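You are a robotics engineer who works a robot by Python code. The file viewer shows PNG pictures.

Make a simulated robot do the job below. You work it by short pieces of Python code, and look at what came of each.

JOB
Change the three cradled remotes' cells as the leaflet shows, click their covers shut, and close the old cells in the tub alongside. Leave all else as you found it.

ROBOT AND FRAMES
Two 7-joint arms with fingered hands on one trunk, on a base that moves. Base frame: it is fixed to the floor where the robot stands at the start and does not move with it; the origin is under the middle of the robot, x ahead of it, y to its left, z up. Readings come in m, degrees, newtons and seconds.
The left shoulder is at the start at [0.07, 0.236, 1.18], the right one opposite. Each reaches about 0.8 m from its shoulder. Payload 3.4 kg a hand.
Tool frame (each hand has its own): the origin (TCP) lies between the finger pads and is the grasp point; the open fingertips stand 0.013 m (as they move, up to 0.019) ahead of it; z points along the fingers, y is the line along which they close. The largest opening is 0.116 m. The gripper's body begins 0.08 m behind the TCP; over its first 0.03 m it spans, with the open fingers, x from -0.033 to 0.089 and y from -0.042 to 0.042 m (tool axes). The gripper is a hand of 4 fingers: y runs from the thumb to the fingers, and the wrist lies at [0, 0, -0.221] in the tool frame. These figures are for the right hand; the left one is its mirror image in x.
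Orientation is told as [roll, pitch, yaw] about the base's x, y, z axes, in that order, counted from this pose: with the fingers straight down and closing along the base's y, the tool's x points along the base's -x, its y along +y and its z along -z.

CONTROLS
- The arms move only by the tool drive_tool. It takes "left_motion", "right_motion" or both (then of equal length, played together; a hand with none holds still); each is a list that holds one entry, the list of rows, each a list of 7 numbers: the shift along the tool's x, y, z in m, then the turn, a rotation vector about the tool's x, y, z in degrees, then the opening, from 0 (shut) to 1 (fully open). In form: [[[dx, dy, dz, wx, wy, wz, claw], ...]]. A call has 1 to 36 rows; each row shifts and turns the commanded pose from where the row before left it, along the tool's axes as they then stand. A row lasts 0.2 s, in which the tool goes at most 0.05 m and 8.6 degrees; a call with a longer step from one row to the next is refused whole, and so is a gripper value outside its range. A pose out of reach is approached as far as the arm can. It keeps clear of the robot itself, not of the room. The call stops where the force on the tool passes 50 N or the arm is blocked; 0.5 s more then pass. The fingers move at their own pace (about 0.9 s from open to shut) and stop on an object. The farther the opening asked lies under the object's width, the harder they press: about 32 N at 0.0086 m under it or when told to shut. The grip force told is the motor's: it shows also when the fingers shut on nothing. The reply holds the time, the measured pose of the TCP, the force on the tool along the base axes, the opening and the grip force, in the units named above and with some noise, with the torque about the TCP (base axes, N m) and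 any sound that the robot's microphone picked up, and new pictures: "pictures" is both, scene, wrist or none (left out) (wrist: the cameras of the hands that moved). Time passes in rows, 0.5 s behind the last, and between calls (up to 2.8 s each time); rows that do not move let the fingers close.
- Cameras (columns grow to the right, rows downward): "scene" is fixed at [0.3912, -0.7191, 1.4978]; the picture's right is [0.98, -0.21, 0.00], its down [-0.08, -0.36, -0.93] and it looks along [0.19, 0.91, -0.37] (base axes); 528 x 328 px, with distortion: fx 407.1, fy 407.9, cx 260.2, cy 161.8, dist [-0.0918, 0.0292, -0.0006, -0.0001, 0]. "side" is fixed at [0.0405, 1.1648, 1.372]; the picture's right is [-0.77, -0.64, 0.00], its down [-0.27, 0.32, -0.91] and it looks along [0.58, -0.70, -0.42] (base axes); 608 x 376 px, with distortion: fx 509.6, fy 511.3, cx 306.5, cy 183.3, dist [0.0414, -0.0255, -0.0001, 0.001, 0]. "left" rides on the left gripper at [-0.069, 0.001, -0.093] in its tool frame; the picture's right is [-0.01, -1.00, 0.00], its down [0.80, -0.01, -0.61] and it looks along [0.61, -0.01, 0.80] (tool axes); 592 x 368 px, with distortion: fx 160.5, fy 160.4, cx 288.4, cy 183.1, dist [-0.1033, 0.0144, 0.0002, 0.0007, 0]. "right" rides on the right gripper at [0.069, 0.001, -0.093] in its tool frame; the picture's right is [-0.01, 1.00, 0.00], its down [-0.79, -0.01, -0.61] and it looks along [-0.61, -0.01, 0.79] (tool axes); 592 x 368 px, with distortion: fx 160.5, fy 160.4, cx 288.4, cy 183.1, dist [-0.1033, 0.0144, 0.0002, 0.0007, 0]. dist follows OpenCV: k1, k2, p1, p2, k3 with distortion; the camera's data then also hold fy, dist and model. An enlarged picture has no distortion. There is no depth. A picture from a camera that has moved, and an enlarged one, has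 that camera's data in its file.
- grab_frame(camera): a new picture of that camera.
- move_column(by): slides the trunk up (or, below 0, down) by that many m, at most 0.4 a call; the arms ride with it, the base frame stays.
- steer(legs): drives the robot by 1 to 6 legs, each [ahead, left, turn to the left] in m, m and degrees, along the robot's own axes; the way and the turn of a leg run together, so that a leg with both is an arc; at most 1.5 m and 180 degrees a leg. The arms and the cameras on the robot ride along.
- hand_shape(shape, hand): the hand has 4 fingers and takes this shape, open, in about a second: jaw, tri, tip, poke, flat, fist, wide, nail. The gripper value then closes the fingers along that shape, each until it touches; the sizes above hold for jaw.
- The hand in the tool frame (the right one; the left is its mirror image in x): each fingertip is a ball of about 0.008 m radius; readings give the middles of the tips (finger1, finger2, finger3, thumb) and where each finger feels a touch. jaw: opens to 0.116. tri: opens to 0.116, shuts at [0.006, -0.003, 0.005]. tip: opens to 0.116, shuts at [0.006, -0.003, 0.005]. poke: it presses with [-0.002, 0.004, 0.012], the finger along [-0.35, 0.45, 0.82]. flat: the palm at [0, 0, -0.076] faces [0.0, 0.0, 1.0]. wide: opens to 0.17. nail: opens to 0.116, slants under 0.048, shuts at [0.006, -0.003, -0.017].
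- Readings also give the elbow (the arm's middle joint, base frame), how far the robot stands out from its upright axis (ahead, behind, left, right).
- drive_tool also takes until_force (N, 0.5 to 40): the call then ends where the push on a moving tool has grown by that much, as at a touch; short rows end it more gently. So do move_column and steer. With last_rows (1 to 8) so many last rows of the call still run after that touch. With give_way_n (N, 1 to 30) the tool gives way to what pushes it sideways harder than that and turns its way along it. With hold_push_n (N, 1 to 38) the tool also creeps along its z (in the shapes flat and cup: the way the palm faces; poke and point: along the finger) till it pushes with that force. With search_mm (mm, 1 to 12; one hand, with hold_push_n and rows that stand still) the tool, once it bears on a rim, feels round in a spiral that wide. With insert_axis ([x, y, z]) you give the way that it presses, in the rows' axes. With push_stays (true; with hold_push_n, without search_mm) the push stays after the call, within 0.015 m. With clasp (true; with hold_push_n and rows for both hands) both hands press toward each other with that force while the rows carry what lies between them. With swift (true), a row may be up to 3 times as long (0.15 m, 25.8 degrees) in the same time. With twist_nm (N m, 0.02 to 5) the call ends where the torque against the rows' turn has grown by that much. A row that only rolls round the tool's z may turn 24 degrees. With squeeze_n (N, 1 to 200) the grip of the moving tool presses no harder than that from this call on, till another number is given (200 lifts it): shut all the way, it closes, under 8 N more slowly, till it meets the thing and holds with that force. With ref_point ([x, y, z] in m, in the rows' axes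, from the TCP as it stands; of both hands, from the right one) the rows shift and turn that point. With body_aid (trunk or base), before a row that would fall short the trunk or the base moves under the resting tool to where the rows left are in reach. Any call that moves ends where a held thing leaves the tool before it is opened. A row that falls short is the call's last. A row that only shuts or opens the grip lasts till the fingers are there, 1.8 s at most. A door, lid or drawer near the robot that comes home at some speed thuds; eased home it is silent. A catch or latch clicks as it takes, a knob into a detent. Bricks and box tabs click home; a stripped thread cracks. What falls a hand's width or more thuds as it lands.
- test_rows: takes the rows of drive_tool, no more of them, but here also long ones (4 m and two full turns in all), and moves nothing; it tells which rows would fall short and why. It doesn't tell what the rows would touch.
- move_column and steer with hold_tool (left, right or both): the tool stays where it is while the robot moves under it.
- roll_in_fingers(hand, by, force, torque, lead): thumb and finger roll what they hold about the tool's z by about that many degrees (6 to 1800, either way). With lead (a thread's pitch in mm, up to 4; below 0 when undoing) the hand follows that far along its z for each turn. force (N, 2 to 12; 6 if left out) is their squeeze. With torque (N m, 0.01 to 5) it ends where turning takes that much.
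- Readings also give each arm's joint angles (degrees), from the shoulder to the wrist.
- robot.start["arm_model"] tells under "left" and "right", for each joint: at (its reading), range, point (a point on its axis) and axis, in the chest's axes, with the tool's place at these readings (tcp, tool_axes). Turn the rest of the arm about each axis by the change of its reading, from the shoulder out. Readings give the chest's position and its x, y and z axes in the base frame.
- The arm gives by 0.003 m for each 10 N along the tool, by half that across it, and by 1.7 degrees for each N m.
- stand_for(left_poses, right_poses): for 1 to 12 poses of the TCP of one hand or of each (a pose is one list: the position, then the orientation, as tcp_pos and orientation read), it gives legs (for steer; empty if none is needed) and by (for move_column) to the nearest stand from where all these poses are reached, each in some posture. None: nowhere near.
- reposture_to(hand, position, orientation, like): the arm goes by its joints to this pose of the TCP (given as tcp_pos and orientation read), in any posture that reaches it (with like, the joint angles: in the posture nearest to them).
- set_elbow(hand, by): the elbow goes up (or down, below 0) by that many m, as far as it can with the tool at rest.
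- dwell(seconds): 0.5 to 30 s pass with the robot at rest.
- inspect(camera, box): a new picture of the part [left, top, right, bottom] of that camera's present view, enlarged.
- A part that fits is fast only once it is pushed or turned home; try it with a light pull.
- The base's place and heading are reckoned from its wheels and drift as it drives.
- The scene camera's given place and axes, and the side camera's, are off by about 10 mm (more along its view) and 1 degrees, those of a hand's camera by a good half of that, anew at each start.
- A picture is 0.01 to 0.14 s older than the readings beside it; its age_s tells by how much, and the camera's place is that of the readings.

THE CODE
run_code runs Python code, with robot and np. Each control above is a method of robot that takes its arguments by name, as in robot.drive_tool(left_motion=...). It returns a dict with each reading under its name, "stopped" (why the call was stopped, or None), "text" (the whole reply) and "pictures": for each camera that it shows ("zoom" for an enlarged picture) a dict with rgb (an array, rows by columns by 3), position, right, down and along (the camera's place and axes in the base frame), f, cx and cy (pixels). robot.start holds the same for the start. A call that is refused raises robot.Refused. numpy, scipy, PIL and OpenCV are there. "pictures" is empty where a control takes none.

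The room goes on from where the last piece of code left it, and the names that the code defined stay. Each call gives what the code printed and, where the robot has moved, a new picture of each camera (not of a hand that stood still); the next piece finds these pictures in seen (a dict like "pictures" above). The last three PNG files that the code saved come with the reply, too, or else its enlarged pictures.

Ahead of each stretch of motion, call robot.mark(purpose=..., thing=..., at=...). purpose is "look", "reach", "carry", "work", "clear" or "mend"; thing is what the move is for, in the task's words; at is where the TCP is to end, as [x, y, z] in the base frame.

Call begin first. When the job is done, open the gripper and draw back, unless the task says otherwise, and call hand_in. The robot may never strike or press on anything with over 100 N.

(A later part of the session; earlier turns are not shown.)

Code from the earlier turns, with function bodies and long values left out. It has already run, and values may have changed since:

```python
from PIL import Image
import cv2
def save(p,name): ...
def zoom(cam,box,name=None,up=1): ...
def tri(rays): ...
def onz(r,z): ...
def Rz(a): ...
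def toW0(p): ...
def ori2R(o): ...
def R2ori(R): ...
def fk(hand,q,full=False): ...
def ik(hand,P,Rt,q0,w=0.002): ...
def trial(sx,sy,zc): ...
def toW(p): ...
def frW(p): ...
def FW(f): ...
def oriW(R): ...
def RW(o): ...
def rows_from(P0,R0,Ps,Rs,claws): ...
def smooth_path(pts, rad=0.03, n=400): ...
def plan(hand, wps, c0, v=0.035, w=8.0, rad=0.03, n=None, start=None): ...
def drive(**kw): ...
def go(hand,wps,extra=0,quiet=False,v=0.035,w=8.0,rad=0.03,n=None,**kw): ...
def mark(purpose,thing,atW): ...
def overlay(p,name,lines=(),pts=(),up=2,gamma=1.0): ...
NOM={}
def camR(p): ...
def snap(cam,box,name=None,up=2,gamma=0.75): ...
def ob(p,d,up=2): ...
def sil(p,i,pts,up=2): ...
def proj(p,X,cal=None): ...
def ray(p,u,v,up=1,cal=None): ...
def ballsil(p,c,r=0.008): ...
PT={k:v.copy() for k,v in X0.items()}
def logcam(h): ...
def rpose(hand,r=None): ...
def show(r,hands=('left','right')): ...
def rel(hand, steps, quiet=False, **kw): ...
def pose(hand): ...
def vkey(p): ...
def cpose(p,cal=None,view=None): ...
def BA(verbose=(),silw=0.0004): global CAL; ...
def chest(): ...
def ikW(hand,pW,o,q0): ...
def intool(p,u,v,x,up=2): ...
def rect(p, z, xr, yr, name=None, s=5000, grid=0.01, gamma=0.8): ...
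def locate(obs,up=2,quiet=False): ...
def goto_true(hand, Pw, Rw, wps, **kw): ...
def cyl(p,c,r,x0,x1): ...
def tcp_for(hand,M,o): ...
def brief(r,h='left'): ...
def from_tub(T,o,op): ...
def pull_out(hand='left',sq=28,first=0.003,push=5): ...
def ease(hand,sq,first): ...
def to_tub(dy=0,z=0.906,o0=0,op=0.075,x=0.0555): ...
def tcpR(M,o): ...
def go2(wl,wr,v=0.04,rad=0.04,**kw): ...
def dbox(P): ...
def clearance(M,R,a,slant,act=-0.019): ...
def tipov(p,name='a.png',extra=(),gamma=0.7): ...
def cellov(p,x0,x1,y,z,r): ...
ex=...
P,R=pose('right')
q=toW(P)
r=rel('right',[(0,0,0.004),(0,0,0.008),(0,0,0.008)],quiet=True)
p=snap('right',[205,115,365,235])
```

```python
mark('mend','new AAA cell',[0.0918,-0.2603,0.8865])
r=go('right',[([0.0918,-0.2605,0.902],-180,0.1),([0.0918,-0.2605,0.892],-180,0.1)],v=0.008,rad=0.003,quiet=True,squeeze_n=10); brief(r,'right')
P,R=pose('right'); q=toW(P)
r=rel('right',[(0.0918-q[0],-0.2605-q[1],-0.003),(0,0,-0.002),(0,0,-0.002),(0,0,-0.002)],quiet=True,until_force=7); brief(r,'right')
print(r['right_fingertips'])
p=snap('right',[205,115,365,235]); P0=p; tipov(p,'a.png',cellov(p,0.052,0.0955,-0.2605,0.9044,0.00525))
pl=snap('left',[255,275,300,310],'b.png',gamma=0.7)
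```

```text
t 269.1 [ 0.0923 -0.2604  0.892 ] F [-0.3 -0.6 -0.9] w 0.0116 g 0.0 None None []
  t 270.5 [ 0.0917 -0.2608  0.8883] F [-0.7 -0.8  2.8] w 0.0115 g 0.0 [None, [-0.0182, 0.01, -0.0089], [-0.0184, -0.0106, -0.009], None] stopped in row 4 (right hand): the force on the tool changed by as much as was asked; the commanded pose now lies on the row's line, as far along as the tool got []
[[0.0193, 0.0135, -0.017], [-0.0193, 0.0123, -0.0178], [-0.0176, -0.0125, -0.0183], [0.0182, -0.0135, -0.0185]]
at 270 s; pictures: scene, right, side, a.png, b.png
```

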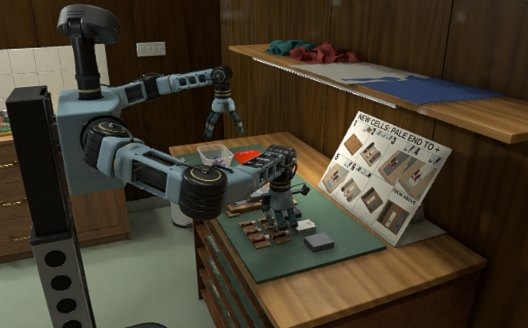

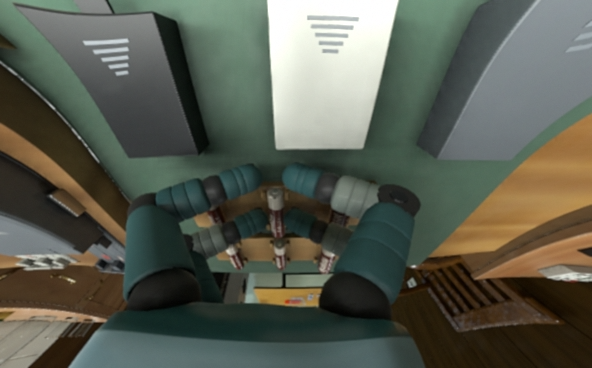

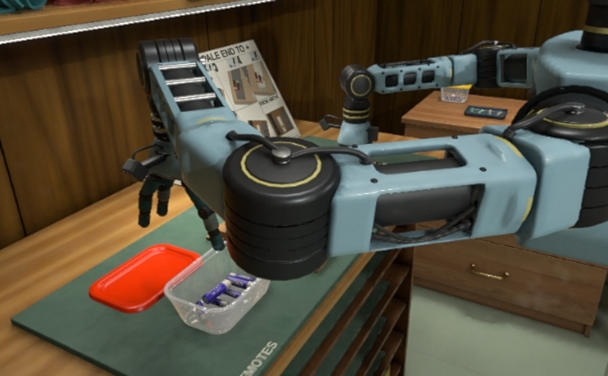

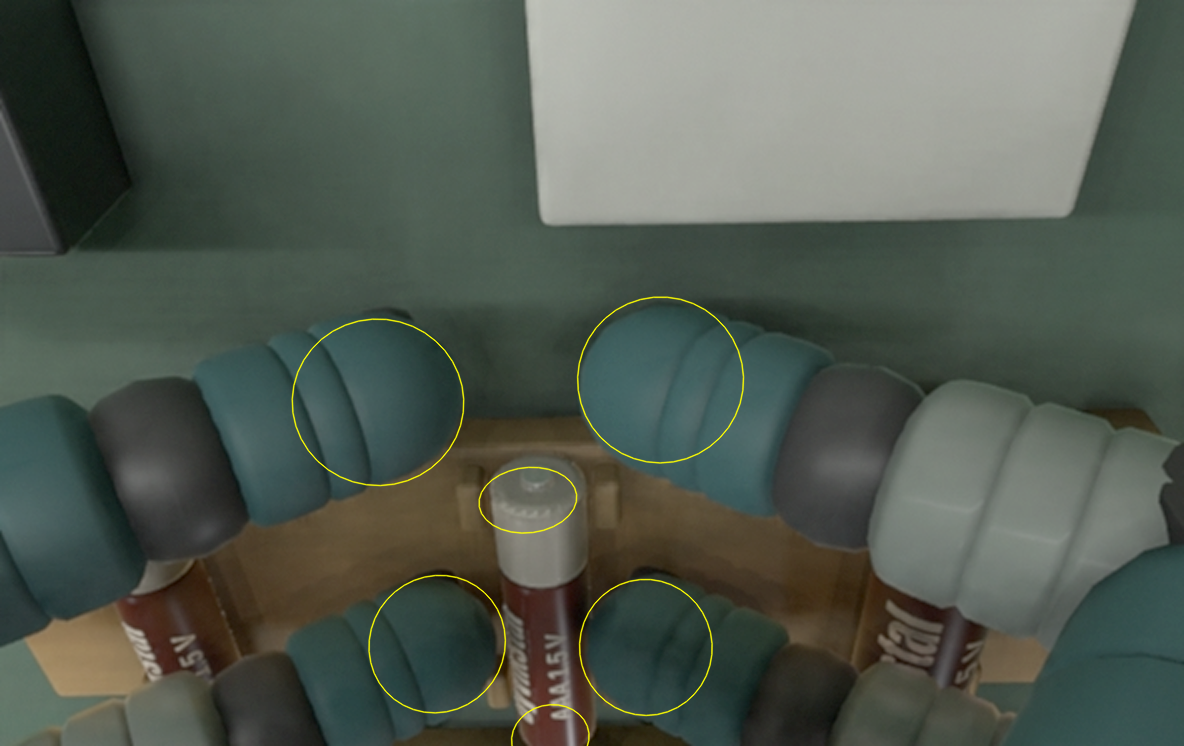

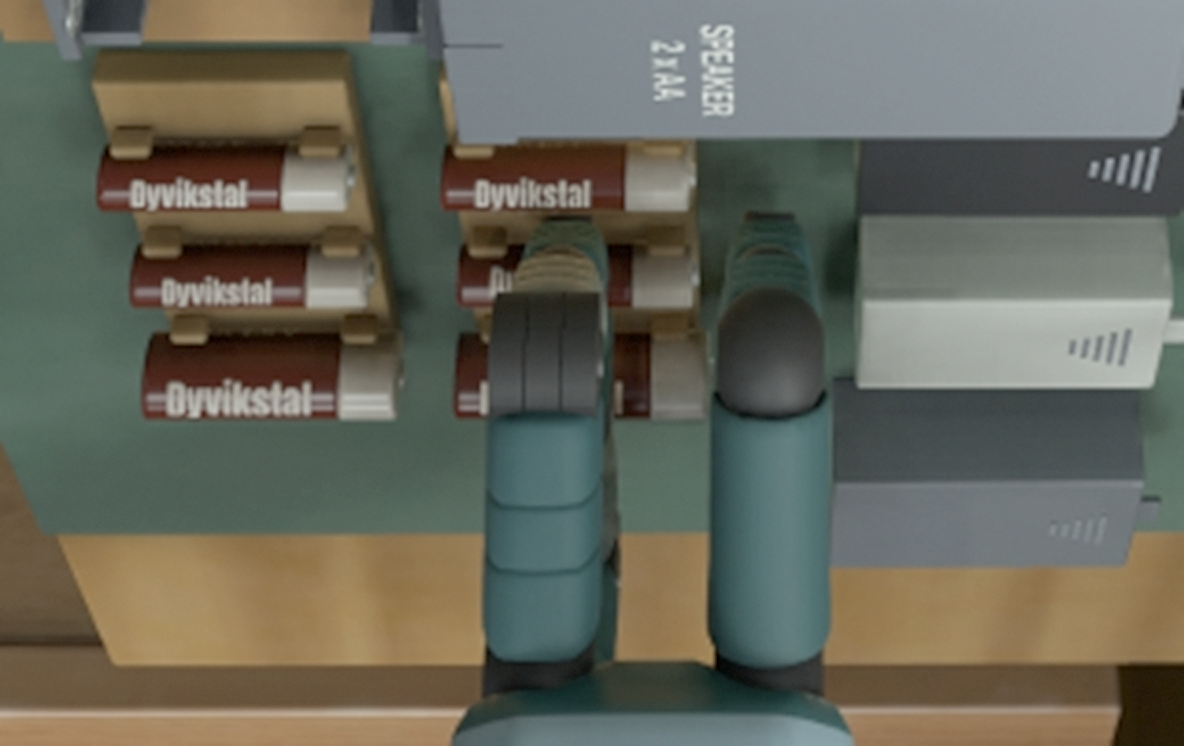

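```python
r=rel('right',[(0,0,0,0.1),(0,0,0,0.1),(0,0,0,0.05),(0,0,0,0),(0,0,0,0)],quiet=True,squeeze_n=10,hold_push_n=7); brief(r,'right'); print(r['right_fingertips'])
p=snap('right',[205,115,365,235]); P1=p; tipov(p,'a.png')
print(r['text'][-600:])
```

```text
t 276.6 [ 0.0915 -0.2613  0.8872] F [ 1.2 -0.1  7.8] w 0.006 g 10.1 [None, [-0.0196, 0.0048, -0.0169], [-0.0189, -0.0054, -0.0159], None] None []
[[0.0186, 0.0055, -0.0208], [-0.0194, 0.0106, -0.0204], [-0.0183, -0.0099, -0.0201], [0.0181, -0.0077, -0.0192]]
0.0208], [-0.0194, 0.0106, -0.0204], [-0.0183, -0.0099, -0.0201], [0.0181, -0.0077, -0.0192]]
right_touch: [-, [-0.0196, 0.0048, -0.0169], [-0.0189, -0.0054, -0.0159], -]
right_joint angles: [70.9, 55.9, -78.0, 94.0, 79.0, -86.8, 128.1]
right_elbow: [0.4326, 0.023, 1.1306]
right joints allow a turn about the tool's z of: [40.0, -300.0]
trunk travel left (down, up): [-0.691, 0.249]
robot x, y, heading: [0.1108, 0.4095, 11.8]
stands out: [0.601, 0.263, 0.496, 0.516]
chest position: [0.1112, 0.4118, 1.1846]
chest axes: [[0.9789, 0.2044, -0.0022], [-0.2044, 0.9789, -0.0002], [0.0021, 0.0007, 1.0]]
at 277 s; pictures: scene, right, side, a.png
```

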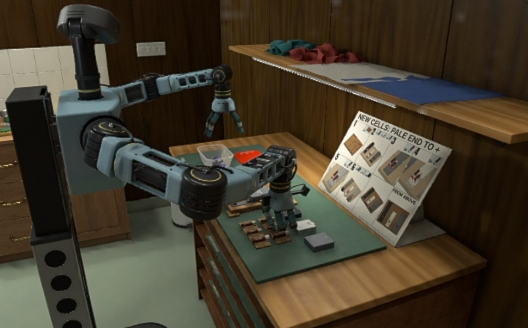

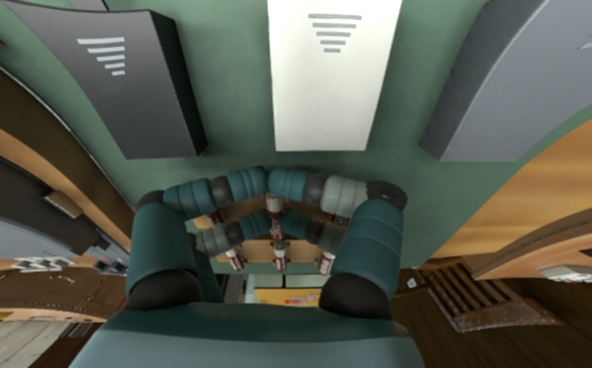

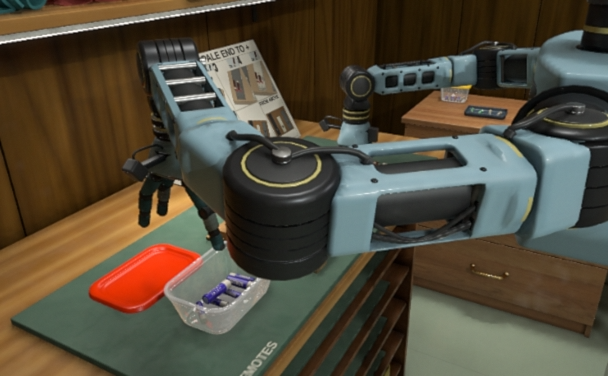

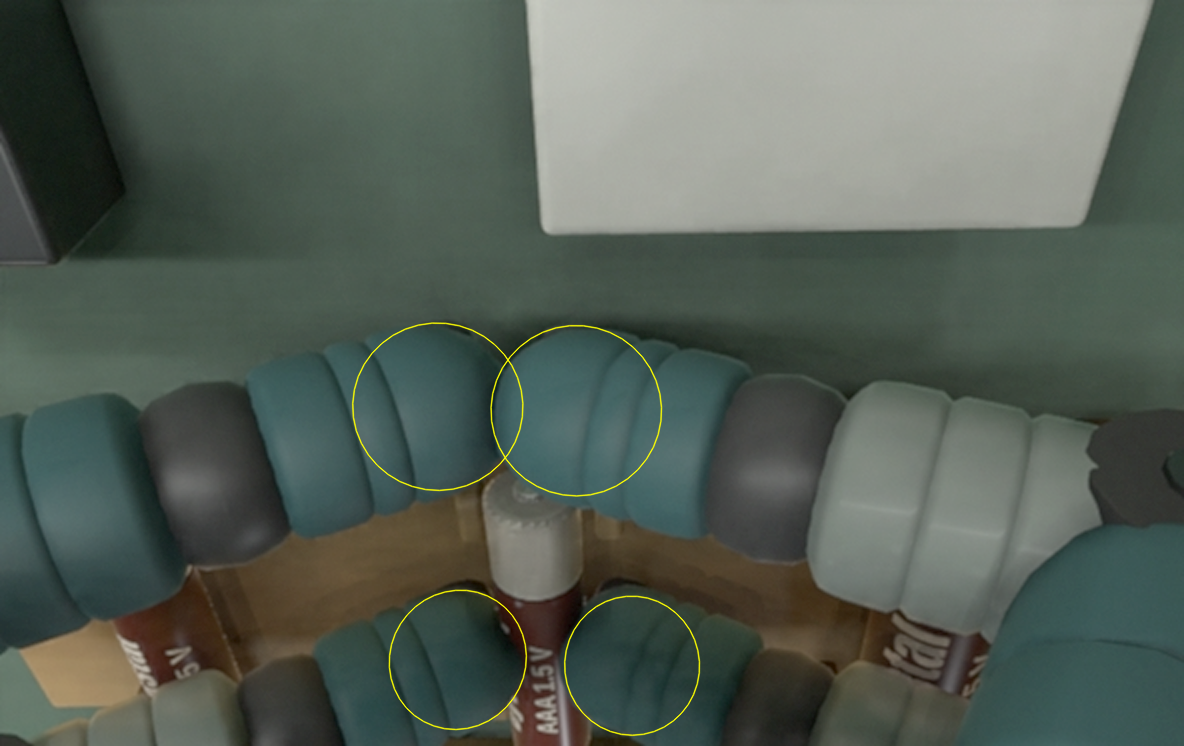

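```python
r=rel('right',[(0,0,0,0),(0,0,0,0),(0,0,0,0)],quiet=True,squeeze_n=4,hold_push_n=6); brief(r,'right'); print(r['right_fingertips'])
p=snap('right',[235,165,315,235]); P2=p; tipov(p,'a.png')
```

```text
t 277.8 [ 0.0915 -0.2613  0.8875] F [-0.9 -0.3  6.8] w 0.0073 g 4.3 [None, [-0.0177, 0.0052, -0.0163], [-0.0183, -0.0055, -0.0144], None] None []
[[0.0196, 0.0082, -0.0185], [-0.0191, 0.0103, -0.0192], [-0.0188, -0.0093, -0.019], [0.0184, -0.011, -0.0184]]
at 279 s; pictures: scene, side, a.png
```

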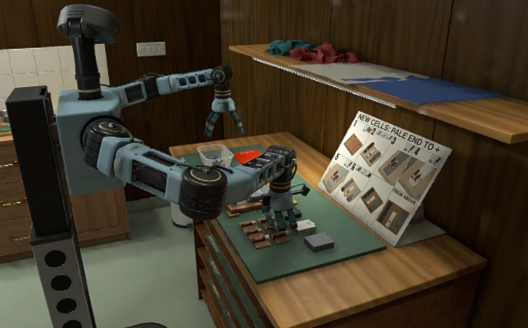

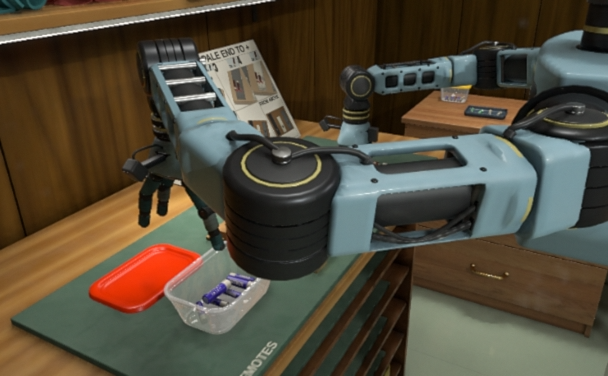

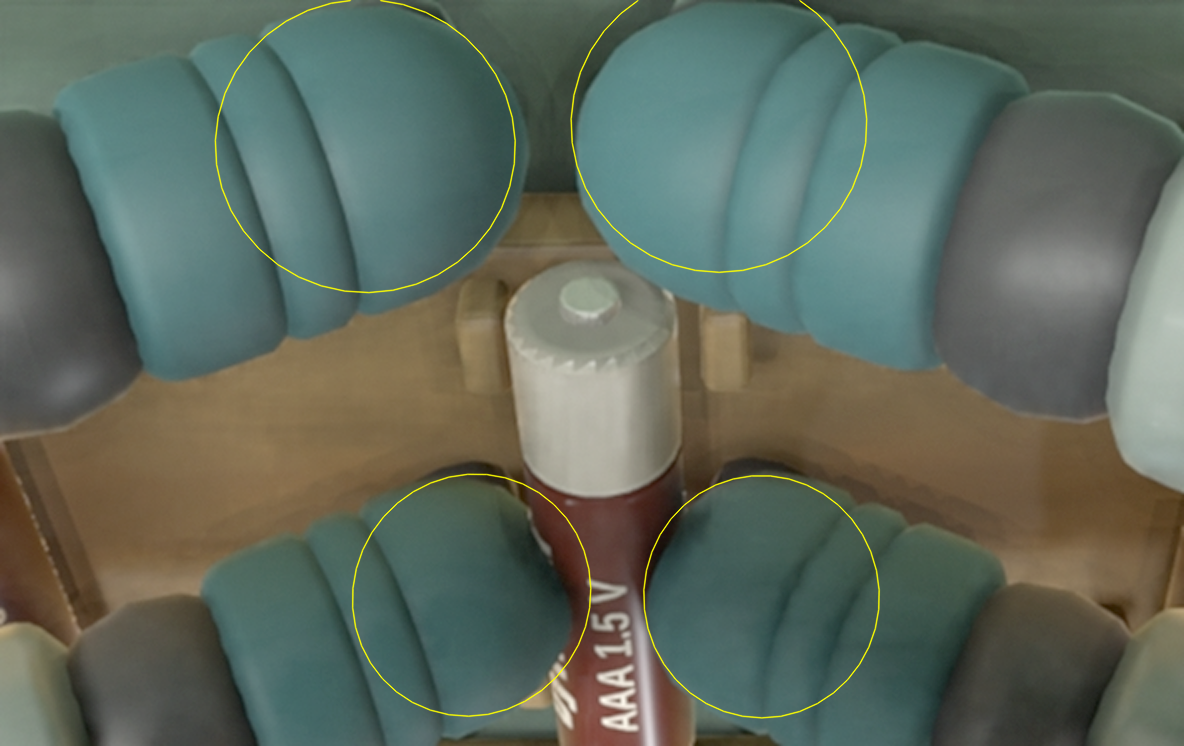

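```python
mark('carry','new AAA cell to the TV remote',[0.0085,0.0991,0.925])
r=rel('right',[(0,0,0.008)],quiet=True); brief(r,'right'); print(r['right_fingertips'])
p=snap('right',[235,165,315,235]); P3=p; tipov(p,'a.png')
ps=snap('scene',[240,200,300,245],'c.png',gamma=0.8)
```

```text
t 280.6 [ 0.091  -0.2608  0.8927] F [-0.5 -0.3 -1.4] w 0.0071 g 4.5 [None, [-0.0197, 0.0044, -0.0156], [-0.0182, -0.0055, -0.0162], None] None []
[[0.0188, 0.0087, -0.0193], [-0.0185, 0.0113, -0.0188], [-0.02, -0.011, -0.018], [0.0184, -0.011, -0.0184]]
at 283 s; pictures: scene, right, side, a.png, c.png
```

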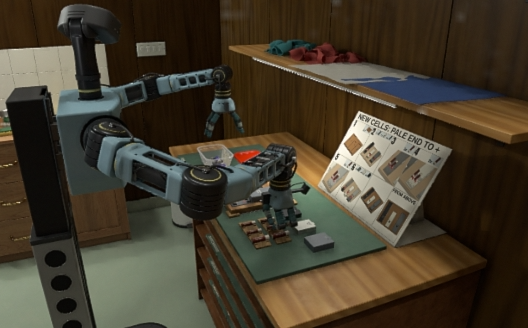

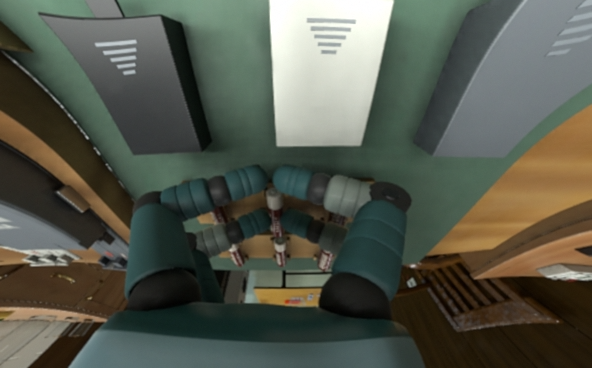

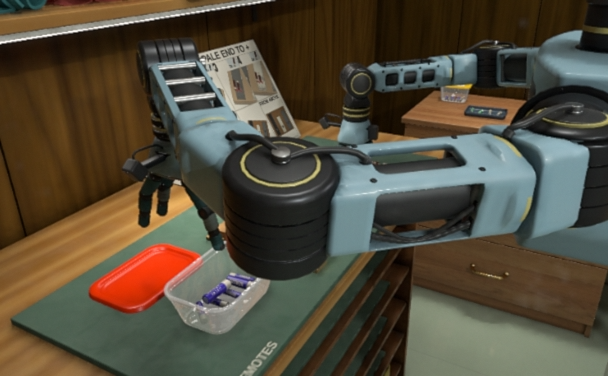

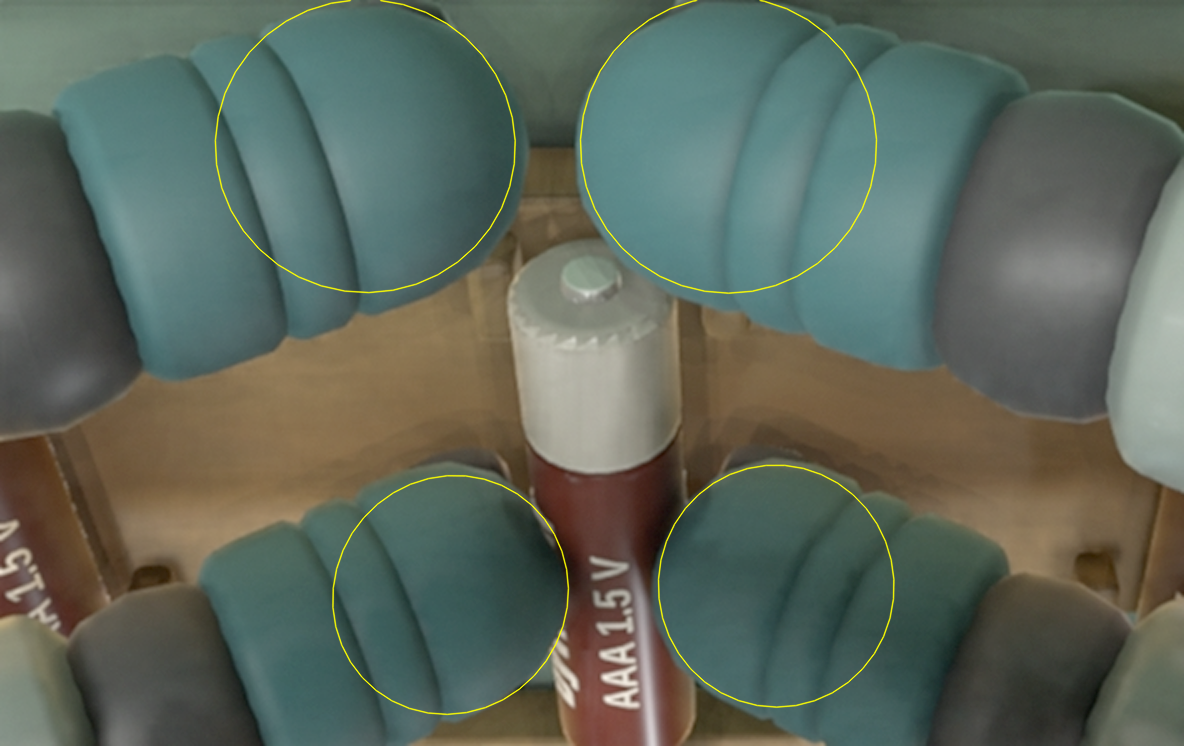

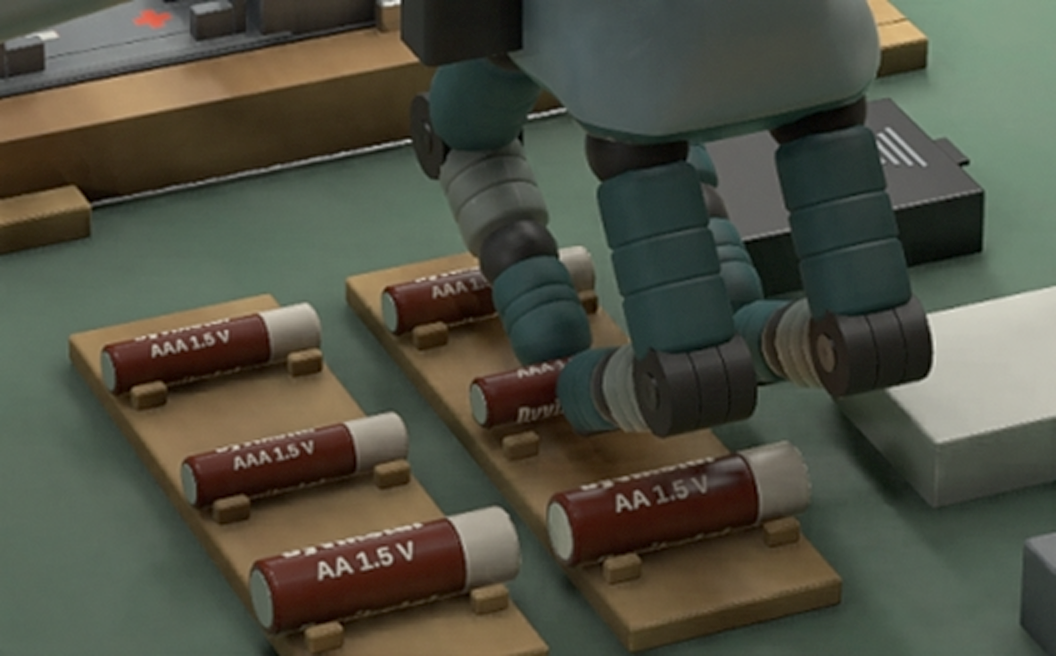

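```python
p=snap('right',[235,165,315,235]); P4=p; 
def shift(pa,pb,box):
    a=cv2.cvtColor(pa['rgb'],cv2.COLOR_RGB2GRAY).astype(np.float32); b=cv2.cvtColor(pb['rgb'],cv2.COLOR_RGB2GRAY).astype(np.float32)
    x0,y0,x1,y1=[v//2 for v in box]; t=a[y0:y1,x0:x1]; m=cv2.matchTemplate(b,t,cv2.TM_CCOEFF_NORMED); _,mv,_,(x,y)=cv2.minMaxLoc(m)
    def sub(l,c,r): return 0.5*(l-r)/(l-2*c+r)
    return (2*(x+sub(*m[y,x-1:x+2])-x0),2*(y+sub(*m[y-1:y+2,x])-y0),mv)
print(shift(P3,P4,(540,240,640,380)),shift(P3,P4,(590,545,645,715)))
print(shift(P2,P3,(540,260,640,400)),shift(P2,P3,(590,570,640,735)))
tipov(p,'a.png'); print(P3.get('age_s'),P4.get('age_s'))
```

```text
(np.float32(0.034240723), np.float32(0.08920288), 0.9962605237960815) (np.float32(0.0015258789), np.float32(-0.005432129), 0.9995178580284119)
(np.float32(0.40844727), np.float32(-21.852478), 0.9594131112098694) (np.float32(1.6975708), np.float32(-22.95581), 0.95075923204422)
0.028 0.035
at 285 s; pictures: a.png
```

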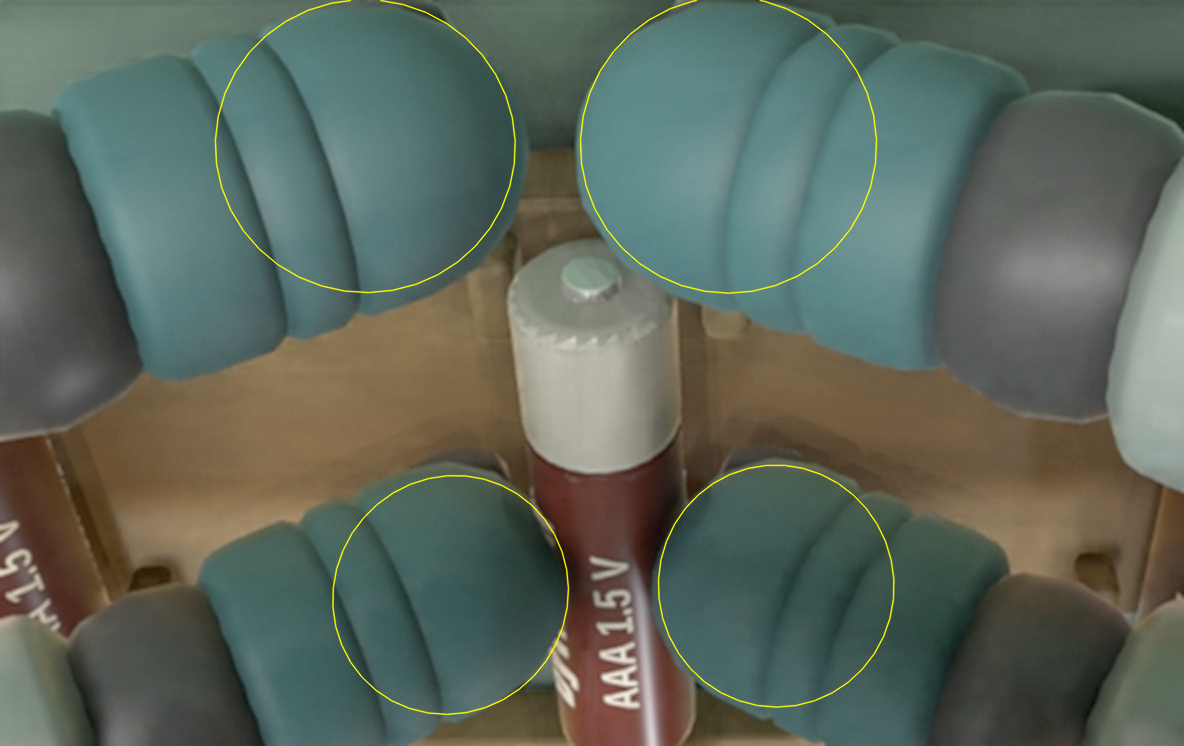

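```python
r=go('right',[([0.091,-0.258,0.935],-178,0),([0.07,-0.17,0.95],-130,0),([0.0124,0.0991,0.95],0,0),([0.0124,0.0991,0.924],0,0)],v=0.03,w=8,rad=0.025,quiet=True); brief(r,'right'); print(r['right_fingertips'])
p=snap('right',[205,115,365,235]); P5=p; 
ex=cellov(p,0.0074,0.0518,0.0991,0.9228,0.00525)+cellov(p,0.0074,0.0518,0.0796,0.9228,0.00525)
overlay(p,'a.png',lines=ex,pts=[proj(p,PT['tv_'+k])[0] for k in ('bl','br','pl','pr','wnl','wnr')],gamma=0.6)
p6=snap('right',[235,165,315,235]); print(shift(P4,p6,(540,240,640,380)),shift(P4,p6,(590,545,645,715)))
pl=snap('left',[225,210,300,260],'b.png',gamma=0.6)
```

```text
t 293.5 [0.015  0.1    0.9246] F [ 0.  -0.3  1. ] w 0.0 g 4.0 None None []
[[0.0192, 0.0056, -0.0177], [-0.019, 0.0066, -0.0174], [-0.0189, -0.006, -0.017], [0.0191, -0.0064, -0.0177]]
(np.float32(402.51544), np.float32(60.72403), 0.8844715356826782) (np.float32(-36.5932), np.float32(-305.0798), 0.5366562008857727)
at 293 s; pictures: scene, right, side, a.png, b.png
```

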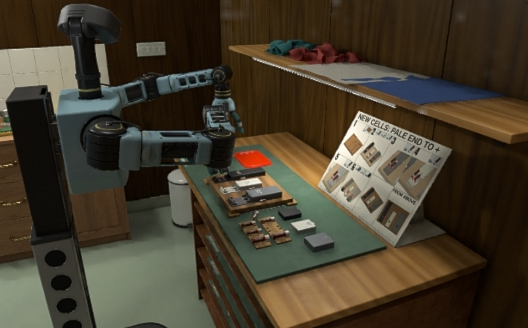

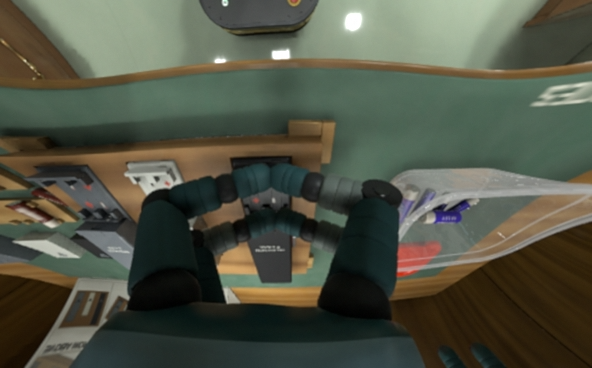

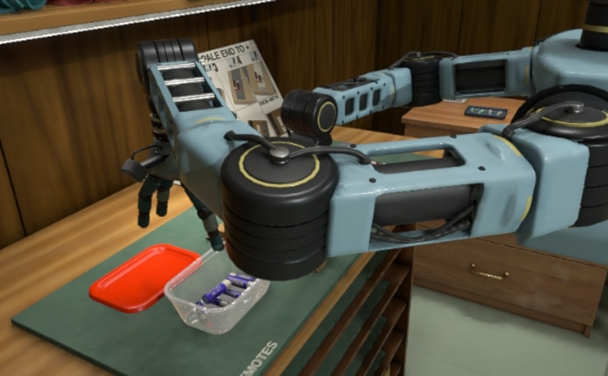

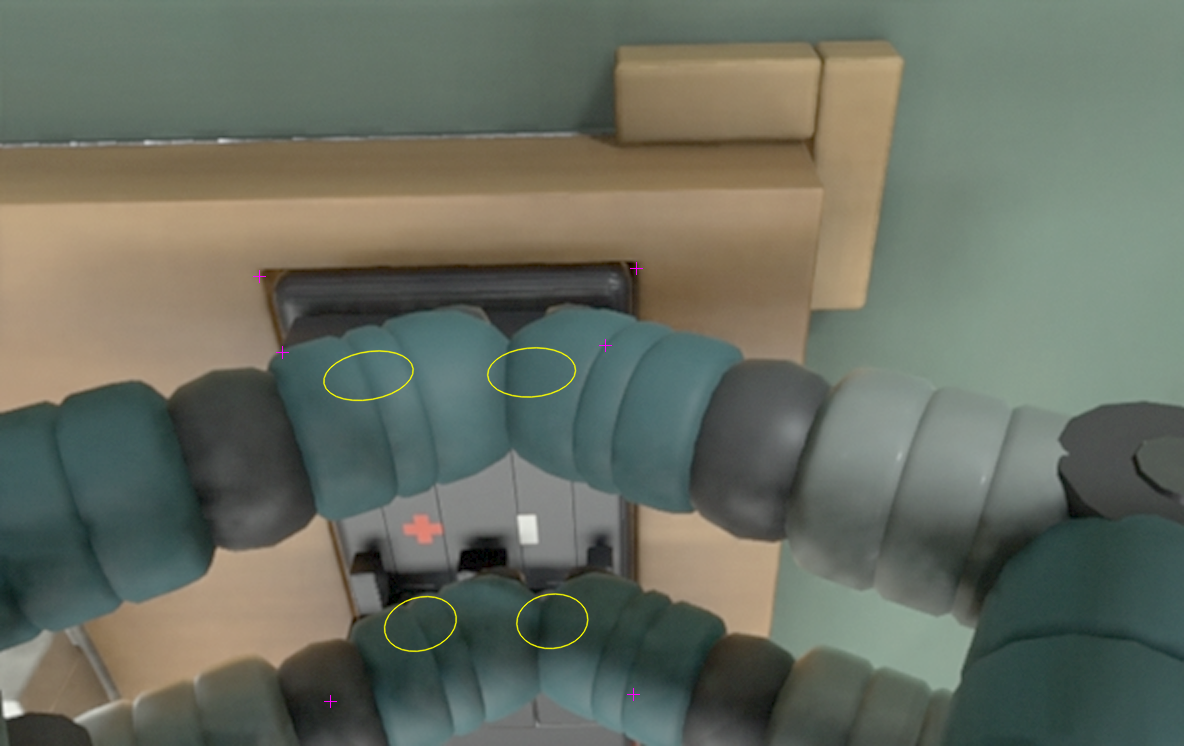

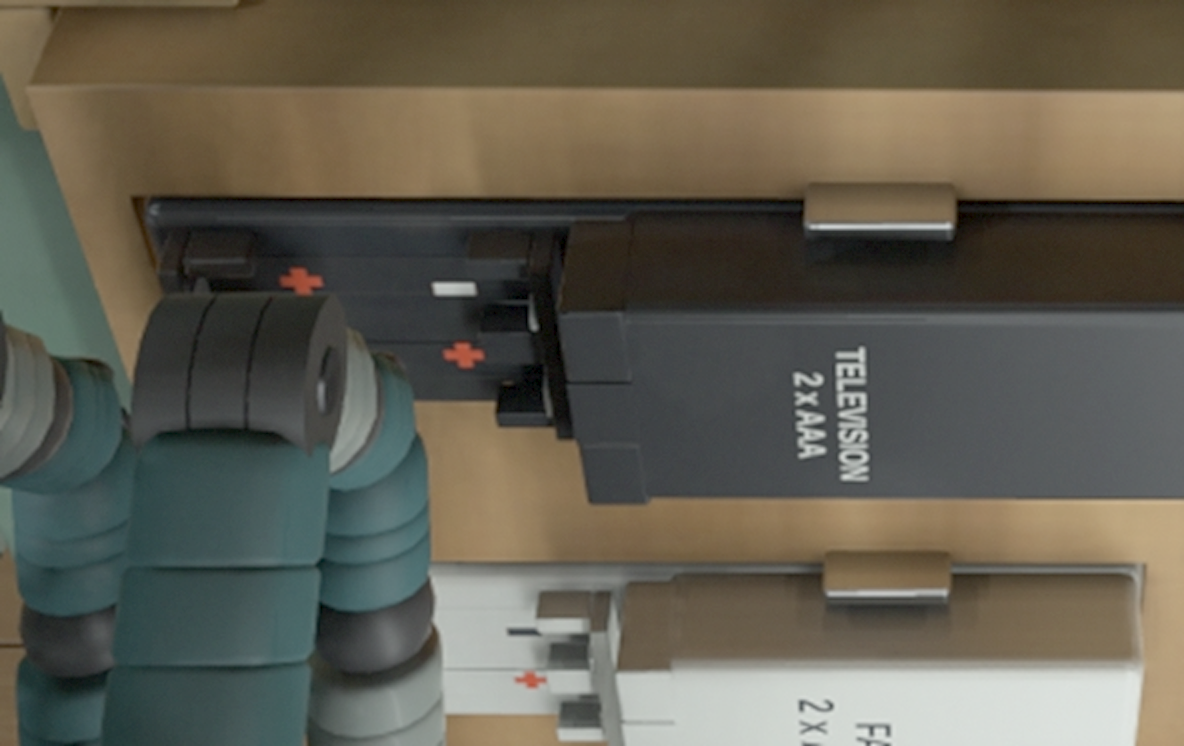

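```python
print(r['text'][-700:])
ps=snap('scene',[215,180,325,255],'c.png',gamma=0.8)
pl=snap('left',[235,265,310,315],'b.png',gamma=0.7)
pr=snap('right',[0,150,140,260],'a.png',gamma=0.7)
```

```text
: [0.5, 0.3, 10.8]
right_force: [0.1, -0.3, 1.0]
right_torque: [0.0, 0.01, -0.03]
right_grip_width: 0.0
right_grasp_force: 4.0
right_shape: nail
right_fingertips: [[0.0192, 0.0056, -0.0177], [-0.019, 0.0066, -0.0174], [-0.0189, -0.006, -0.017], [0.0191, -0.0064, -0.0177]]
right_joint angles: [80.3, 2.9, -86.0, 82.5, 80.2, -91.6, -9.9]
right_elbow: [0.49, 0.2619, 1.1398]
right joints allow a turn about the tool's z of: [190.0, -160.0]
trunk travel left (down, up): [-0.691, 0.249]
robot x, y, heading: [0.1108, 0.4095, 11.8]
stands out: [0.601, 0.263, 0.497, 0.293]
chest position: [0.1119, 0.4125, 1.1848]
chest axes: [[0.9789, 0.2045, -0.0031], [-0.2045, 0.9789, -0.0013], [0.0028, 0.0019, 1.0]]
at 293 s; pictures: c.png, b.png, a.png
```

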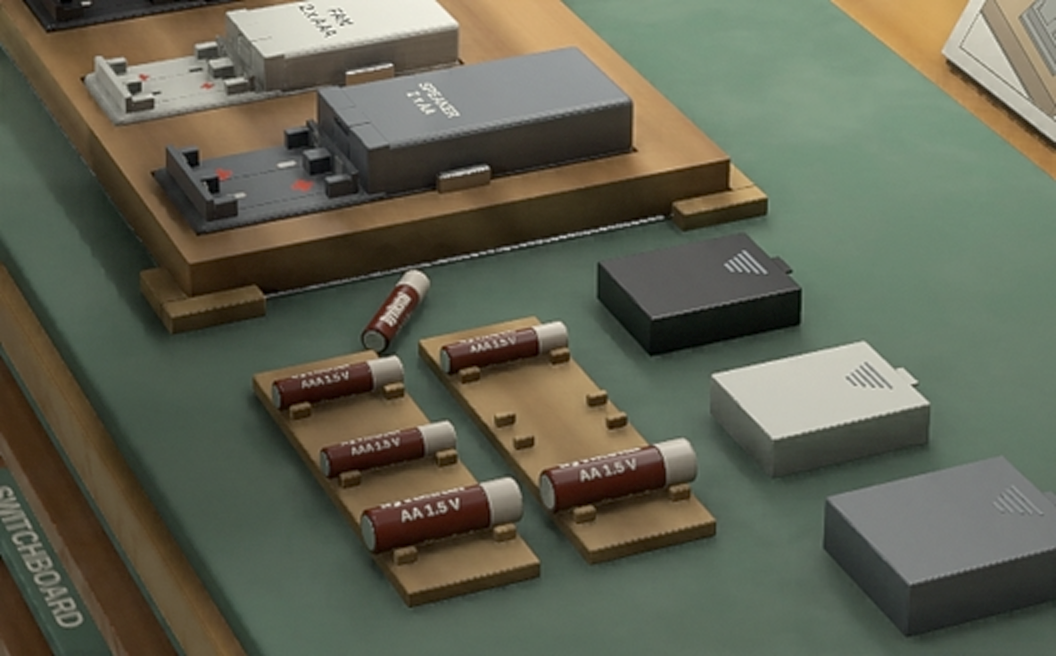

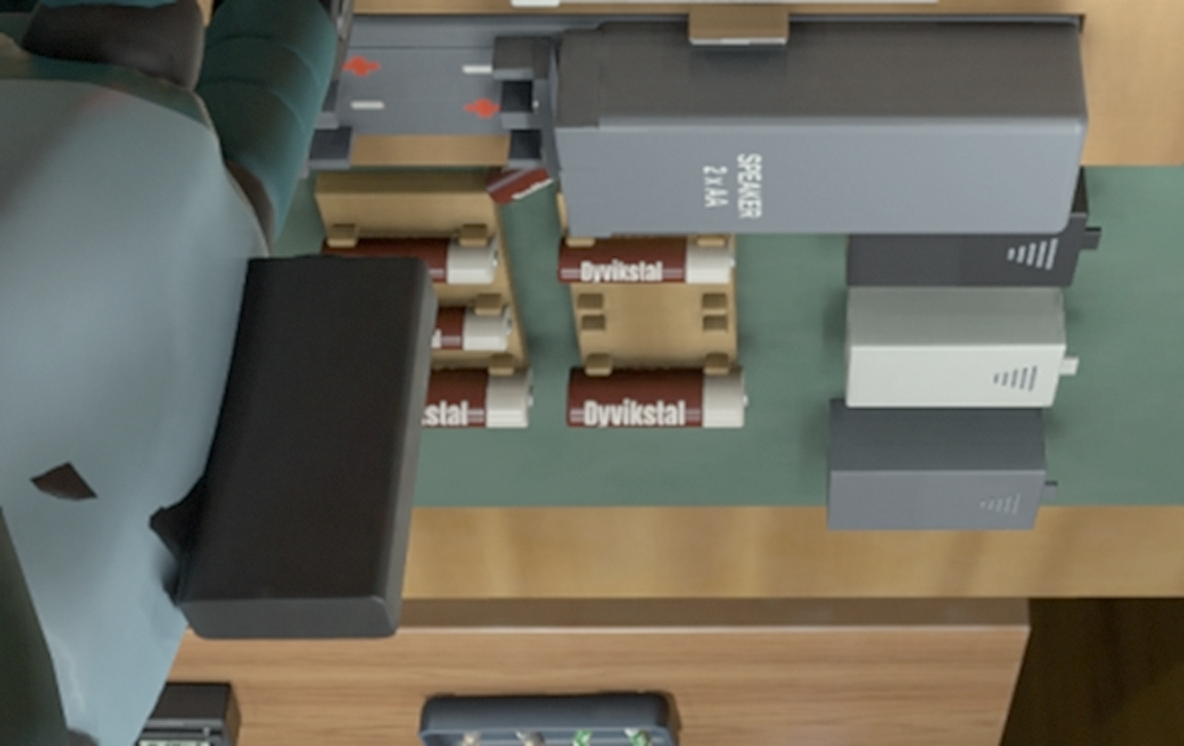

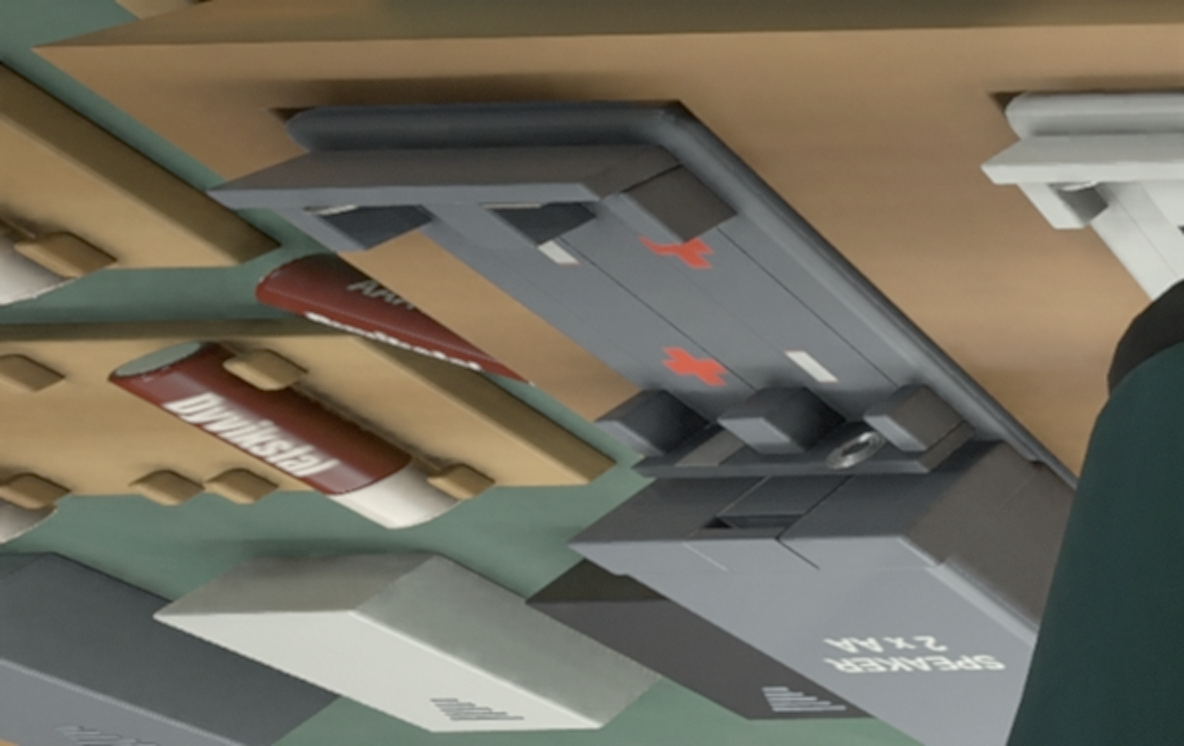

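```python
for k in range(18,53):
    q=globals().get('L%d'%k)
    if isinstance(q,dict) and 'tips' in q:
        print(k,toW(q['P']).round(4),oriW(q['R']).round(0),(q['tips'][:,1:]*1e3).round(1).tolist())
ims=[]
for k in range(23,43):
    q=globals().get('L%d'%k)
    if isinstance(q,dict) and 'tips' in q:
        im=cv2.resize((255*(q['rgb']/255.)**0.7).astype(np.uint8),(395,246)); im=np.ascontiguousarray(im); cv2.putText(im,str(k),(5,25),0,0.9,(255,255,0),2); ims.append(im)
while len(ims)%4: ims.append(np.zeros_like(ims[0]))
Image.fromarray(np.vstack([np.hstack(ims[i:i+4]) for i in range(0,len(ims),4)])).save('a.png')
```

```text
18 [0.0108 0.0979 0.9277] [-0. -0.  0.] [[13.7, -17.8], [12.8, -18.0], [-13.5, -18.9], [-12.6, -18.5]]
19 [0.0098 0.0974 0.9089] [-5. -0.  0.] [[11.6, -18.2], [11.7, -17.1], [-10.6, -17.1], [-10.5, -17.5]]
20 [0.0102 0.097  0.9075] [-5. -0. -0.] [[6.2, -18.8], [7.3, -19.2], [-6.7, -19.4], [-10.4, -18.4]]
21 [0.0106 0.0981 0.9163] [-5. -0. -0.] [[5.4, -18.7], [6.4, -18.9], [-6.7, -19.4], [-8.2, -18.0]]
22 [0.0101 0.0976 0.9097] [-7. -0.  0.] [[11.0, -16.6], [12.3, -16.5], [-11.9, -17.4], [-11.8, -16.7]]
23 [0.0101 0.0959 0.9072] [-13.  -0.   0.] [[11.4, -18.0], [12.3, -16.5], [-11.9, -17.4], [-11.3, -17.5]]
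24 [0.0113 0.0947 0.907 ] [-13.  -0.  -0.] [[7.6, -17.9], [5.7, -18.2], [-7.0, -18.9], [-11.6, -18.2]]
25 [0.0102 0.0963 0.9106] [-13.   0.   0.] [[6.6, -16.4], [5.4, -19.0], [-4.7, -18.9], [-9.0, -16.9]]
26 [0.0094 0.0939 0.9147] [-13.  -0.   0.] [[6.6, -16.4], [5.4, -19.0], [-4.7, -18.9], [-10.2, -17.5]]
27 [0.0562 0.2774 0.9349] [-0.  0. -0.] [[6.6, -16.4], [5.4, -19.0], [-4.7, -18.9], [-10.2, -17.5]]
28 [0.0581 0.2753 0.9015] [-0.  0.  0.] [[12.3, -16.7], [11.9, -16.5], [-12.4, -16.2], [-12.1, -17.6]]
29 [0.0076 0.0792 0.92  ] [0. 0. 0.] [[12.9, -17.2], [11.9, -16.5], [-12.4, -16.2], [-12.1, -17.6]]
30 [0.013  0.0784 0.9054] [ 0. -0.  0.] [[12.1, -19.3], [11.9, -16.5], [-12.4, -16.2], [-12.1, -17.6]]
31 [0.0117 0.078  0.9129] [0. 0. 0.] [[5.2, -19.1], [4.8, -20.4], [-5.2, -20.3], [-9.9, -19.6]]
32 [0.0128 0.0055 0.9223] [-13.  -0.  -0.] [[11.9, -18.1], [11.9, -18.7], [-12.4, -18.4], [-12.0, -18.9]]
33 [0.0107 0.0064 0.9082] [-13.  -1.  -0.] [[11.9, -18.1], [11.9, -18.7], [-12.4, -18.4], [-12.0, -16.8]]
34 [0.0096 0.004  0.9192] [-13.  -0.  -0.] [[6.2, -16.6], [4.4, -18.5], [-5.2, -18.1], [-7.8, -18.4]]
35 [ 0.0114 -0.0122  0.9231] [ 0.  0. -0.] [[12.4, -16.6], [11.9, -16.3], [-12.3, -16.7], [-12.1, -17.0]]
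36 [ 0.0088 -0.0115  0.9138] [0. 0. 0.] [[5.8, -18.8], [4.6, -19.2], [-5.0, -19.7], [-10.3, -19.5]]
37 [ 0.0127 -0.0817  0.9299] [-13.  -0.   0.] [[14.2, -18.1], [14.0, -16.7], [-13.3, -18.7], [-12.3, -18.6]]
38 [ 0.0144 -0.0836  0.9102] [-13.  -0.   0.] [[14.2, -18.1], [13.5, -17.3], [-13.3, -18.7], [-12.3, -18.6]]
39 [ 0.0132 -0.0831  0.9083] [-13.  -0.   0.] [[8.8, -18.1], [4.7, -19.1], [-5.0, -19.2], [-12.2, -18.4]]
40 [ 0.0145 -0.0829  0.9206] [-13.   0.  -0.] [[8.0, -16.7], [4.8, -19.4], [-5.3, -19.4], [-10.8, -18.0]]
41 [ 0.0128 -0.1062  0.9269] [ 0. -0.  0.] [[13.3, -17.1], [14.0, -16.6], [-14.2, -17.3], [-14.9, -17.9]]
42 [ 0.0134 -0.1033  0.9118] [-0.  0. -0.] [[10.1, -17.7], [4.5, -19.7], [-4.9, -20.0], [-13.1, -19.9]]
45 [0.024  0.0211 0.9645] [-0. -0. -0.] [[3.3, -19.1], [5.6, -16.7], [-5.3, -18.5], [-6.7, -18.0]]
46 [0.0703 0.0447 0.9262] [ 0. -0. -0.] [[3.4, -19.4], [6.4, -15.7], [-5.8, -16.9], [-8.0, -17.1]]
47 [0.0688 0.0511 0.917 ] [ 0. -0. -0.] [[3.4, -19.4], [6.4, -15.7], [-5.8, -16.9], [-8.0, -17.1]]
48 [0.0664 0.0481 0.9169] [ 0. -0. -0.] [[3.4, -19.4], [6.4, -15.7], [-5.8, -16.9], [-6.7, -17.9]]
49 [0.0359 0.0468 0.9147] [ 0. -0. -0.] [[3.4, -19.4], [6.4, -15.7], [-5.8, -16.9], [-8.2, -16.6]]
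50 [0.0359 0.0468 0.9147] [ 0. -0. -0.] [[3.4, -19.4], [6.4, -15.7], [-5.8, -16.9], [-8.2, -16.6]]
51 [0.0801 0.031  0.9624] [-0. 28. 69.] [[37.1, 5.6], [36.4, 4.6], [-36.6, 4.2], [-37.8, 5.0]]
52 [0.0832 0.0288 0.9362] [-0. 28. 68.] [[37.7, 5.4], [38.5, 5.3], [-38.3, 5.7], [-37.8, 5.0]]
at 293 s; pictures: a.png
```

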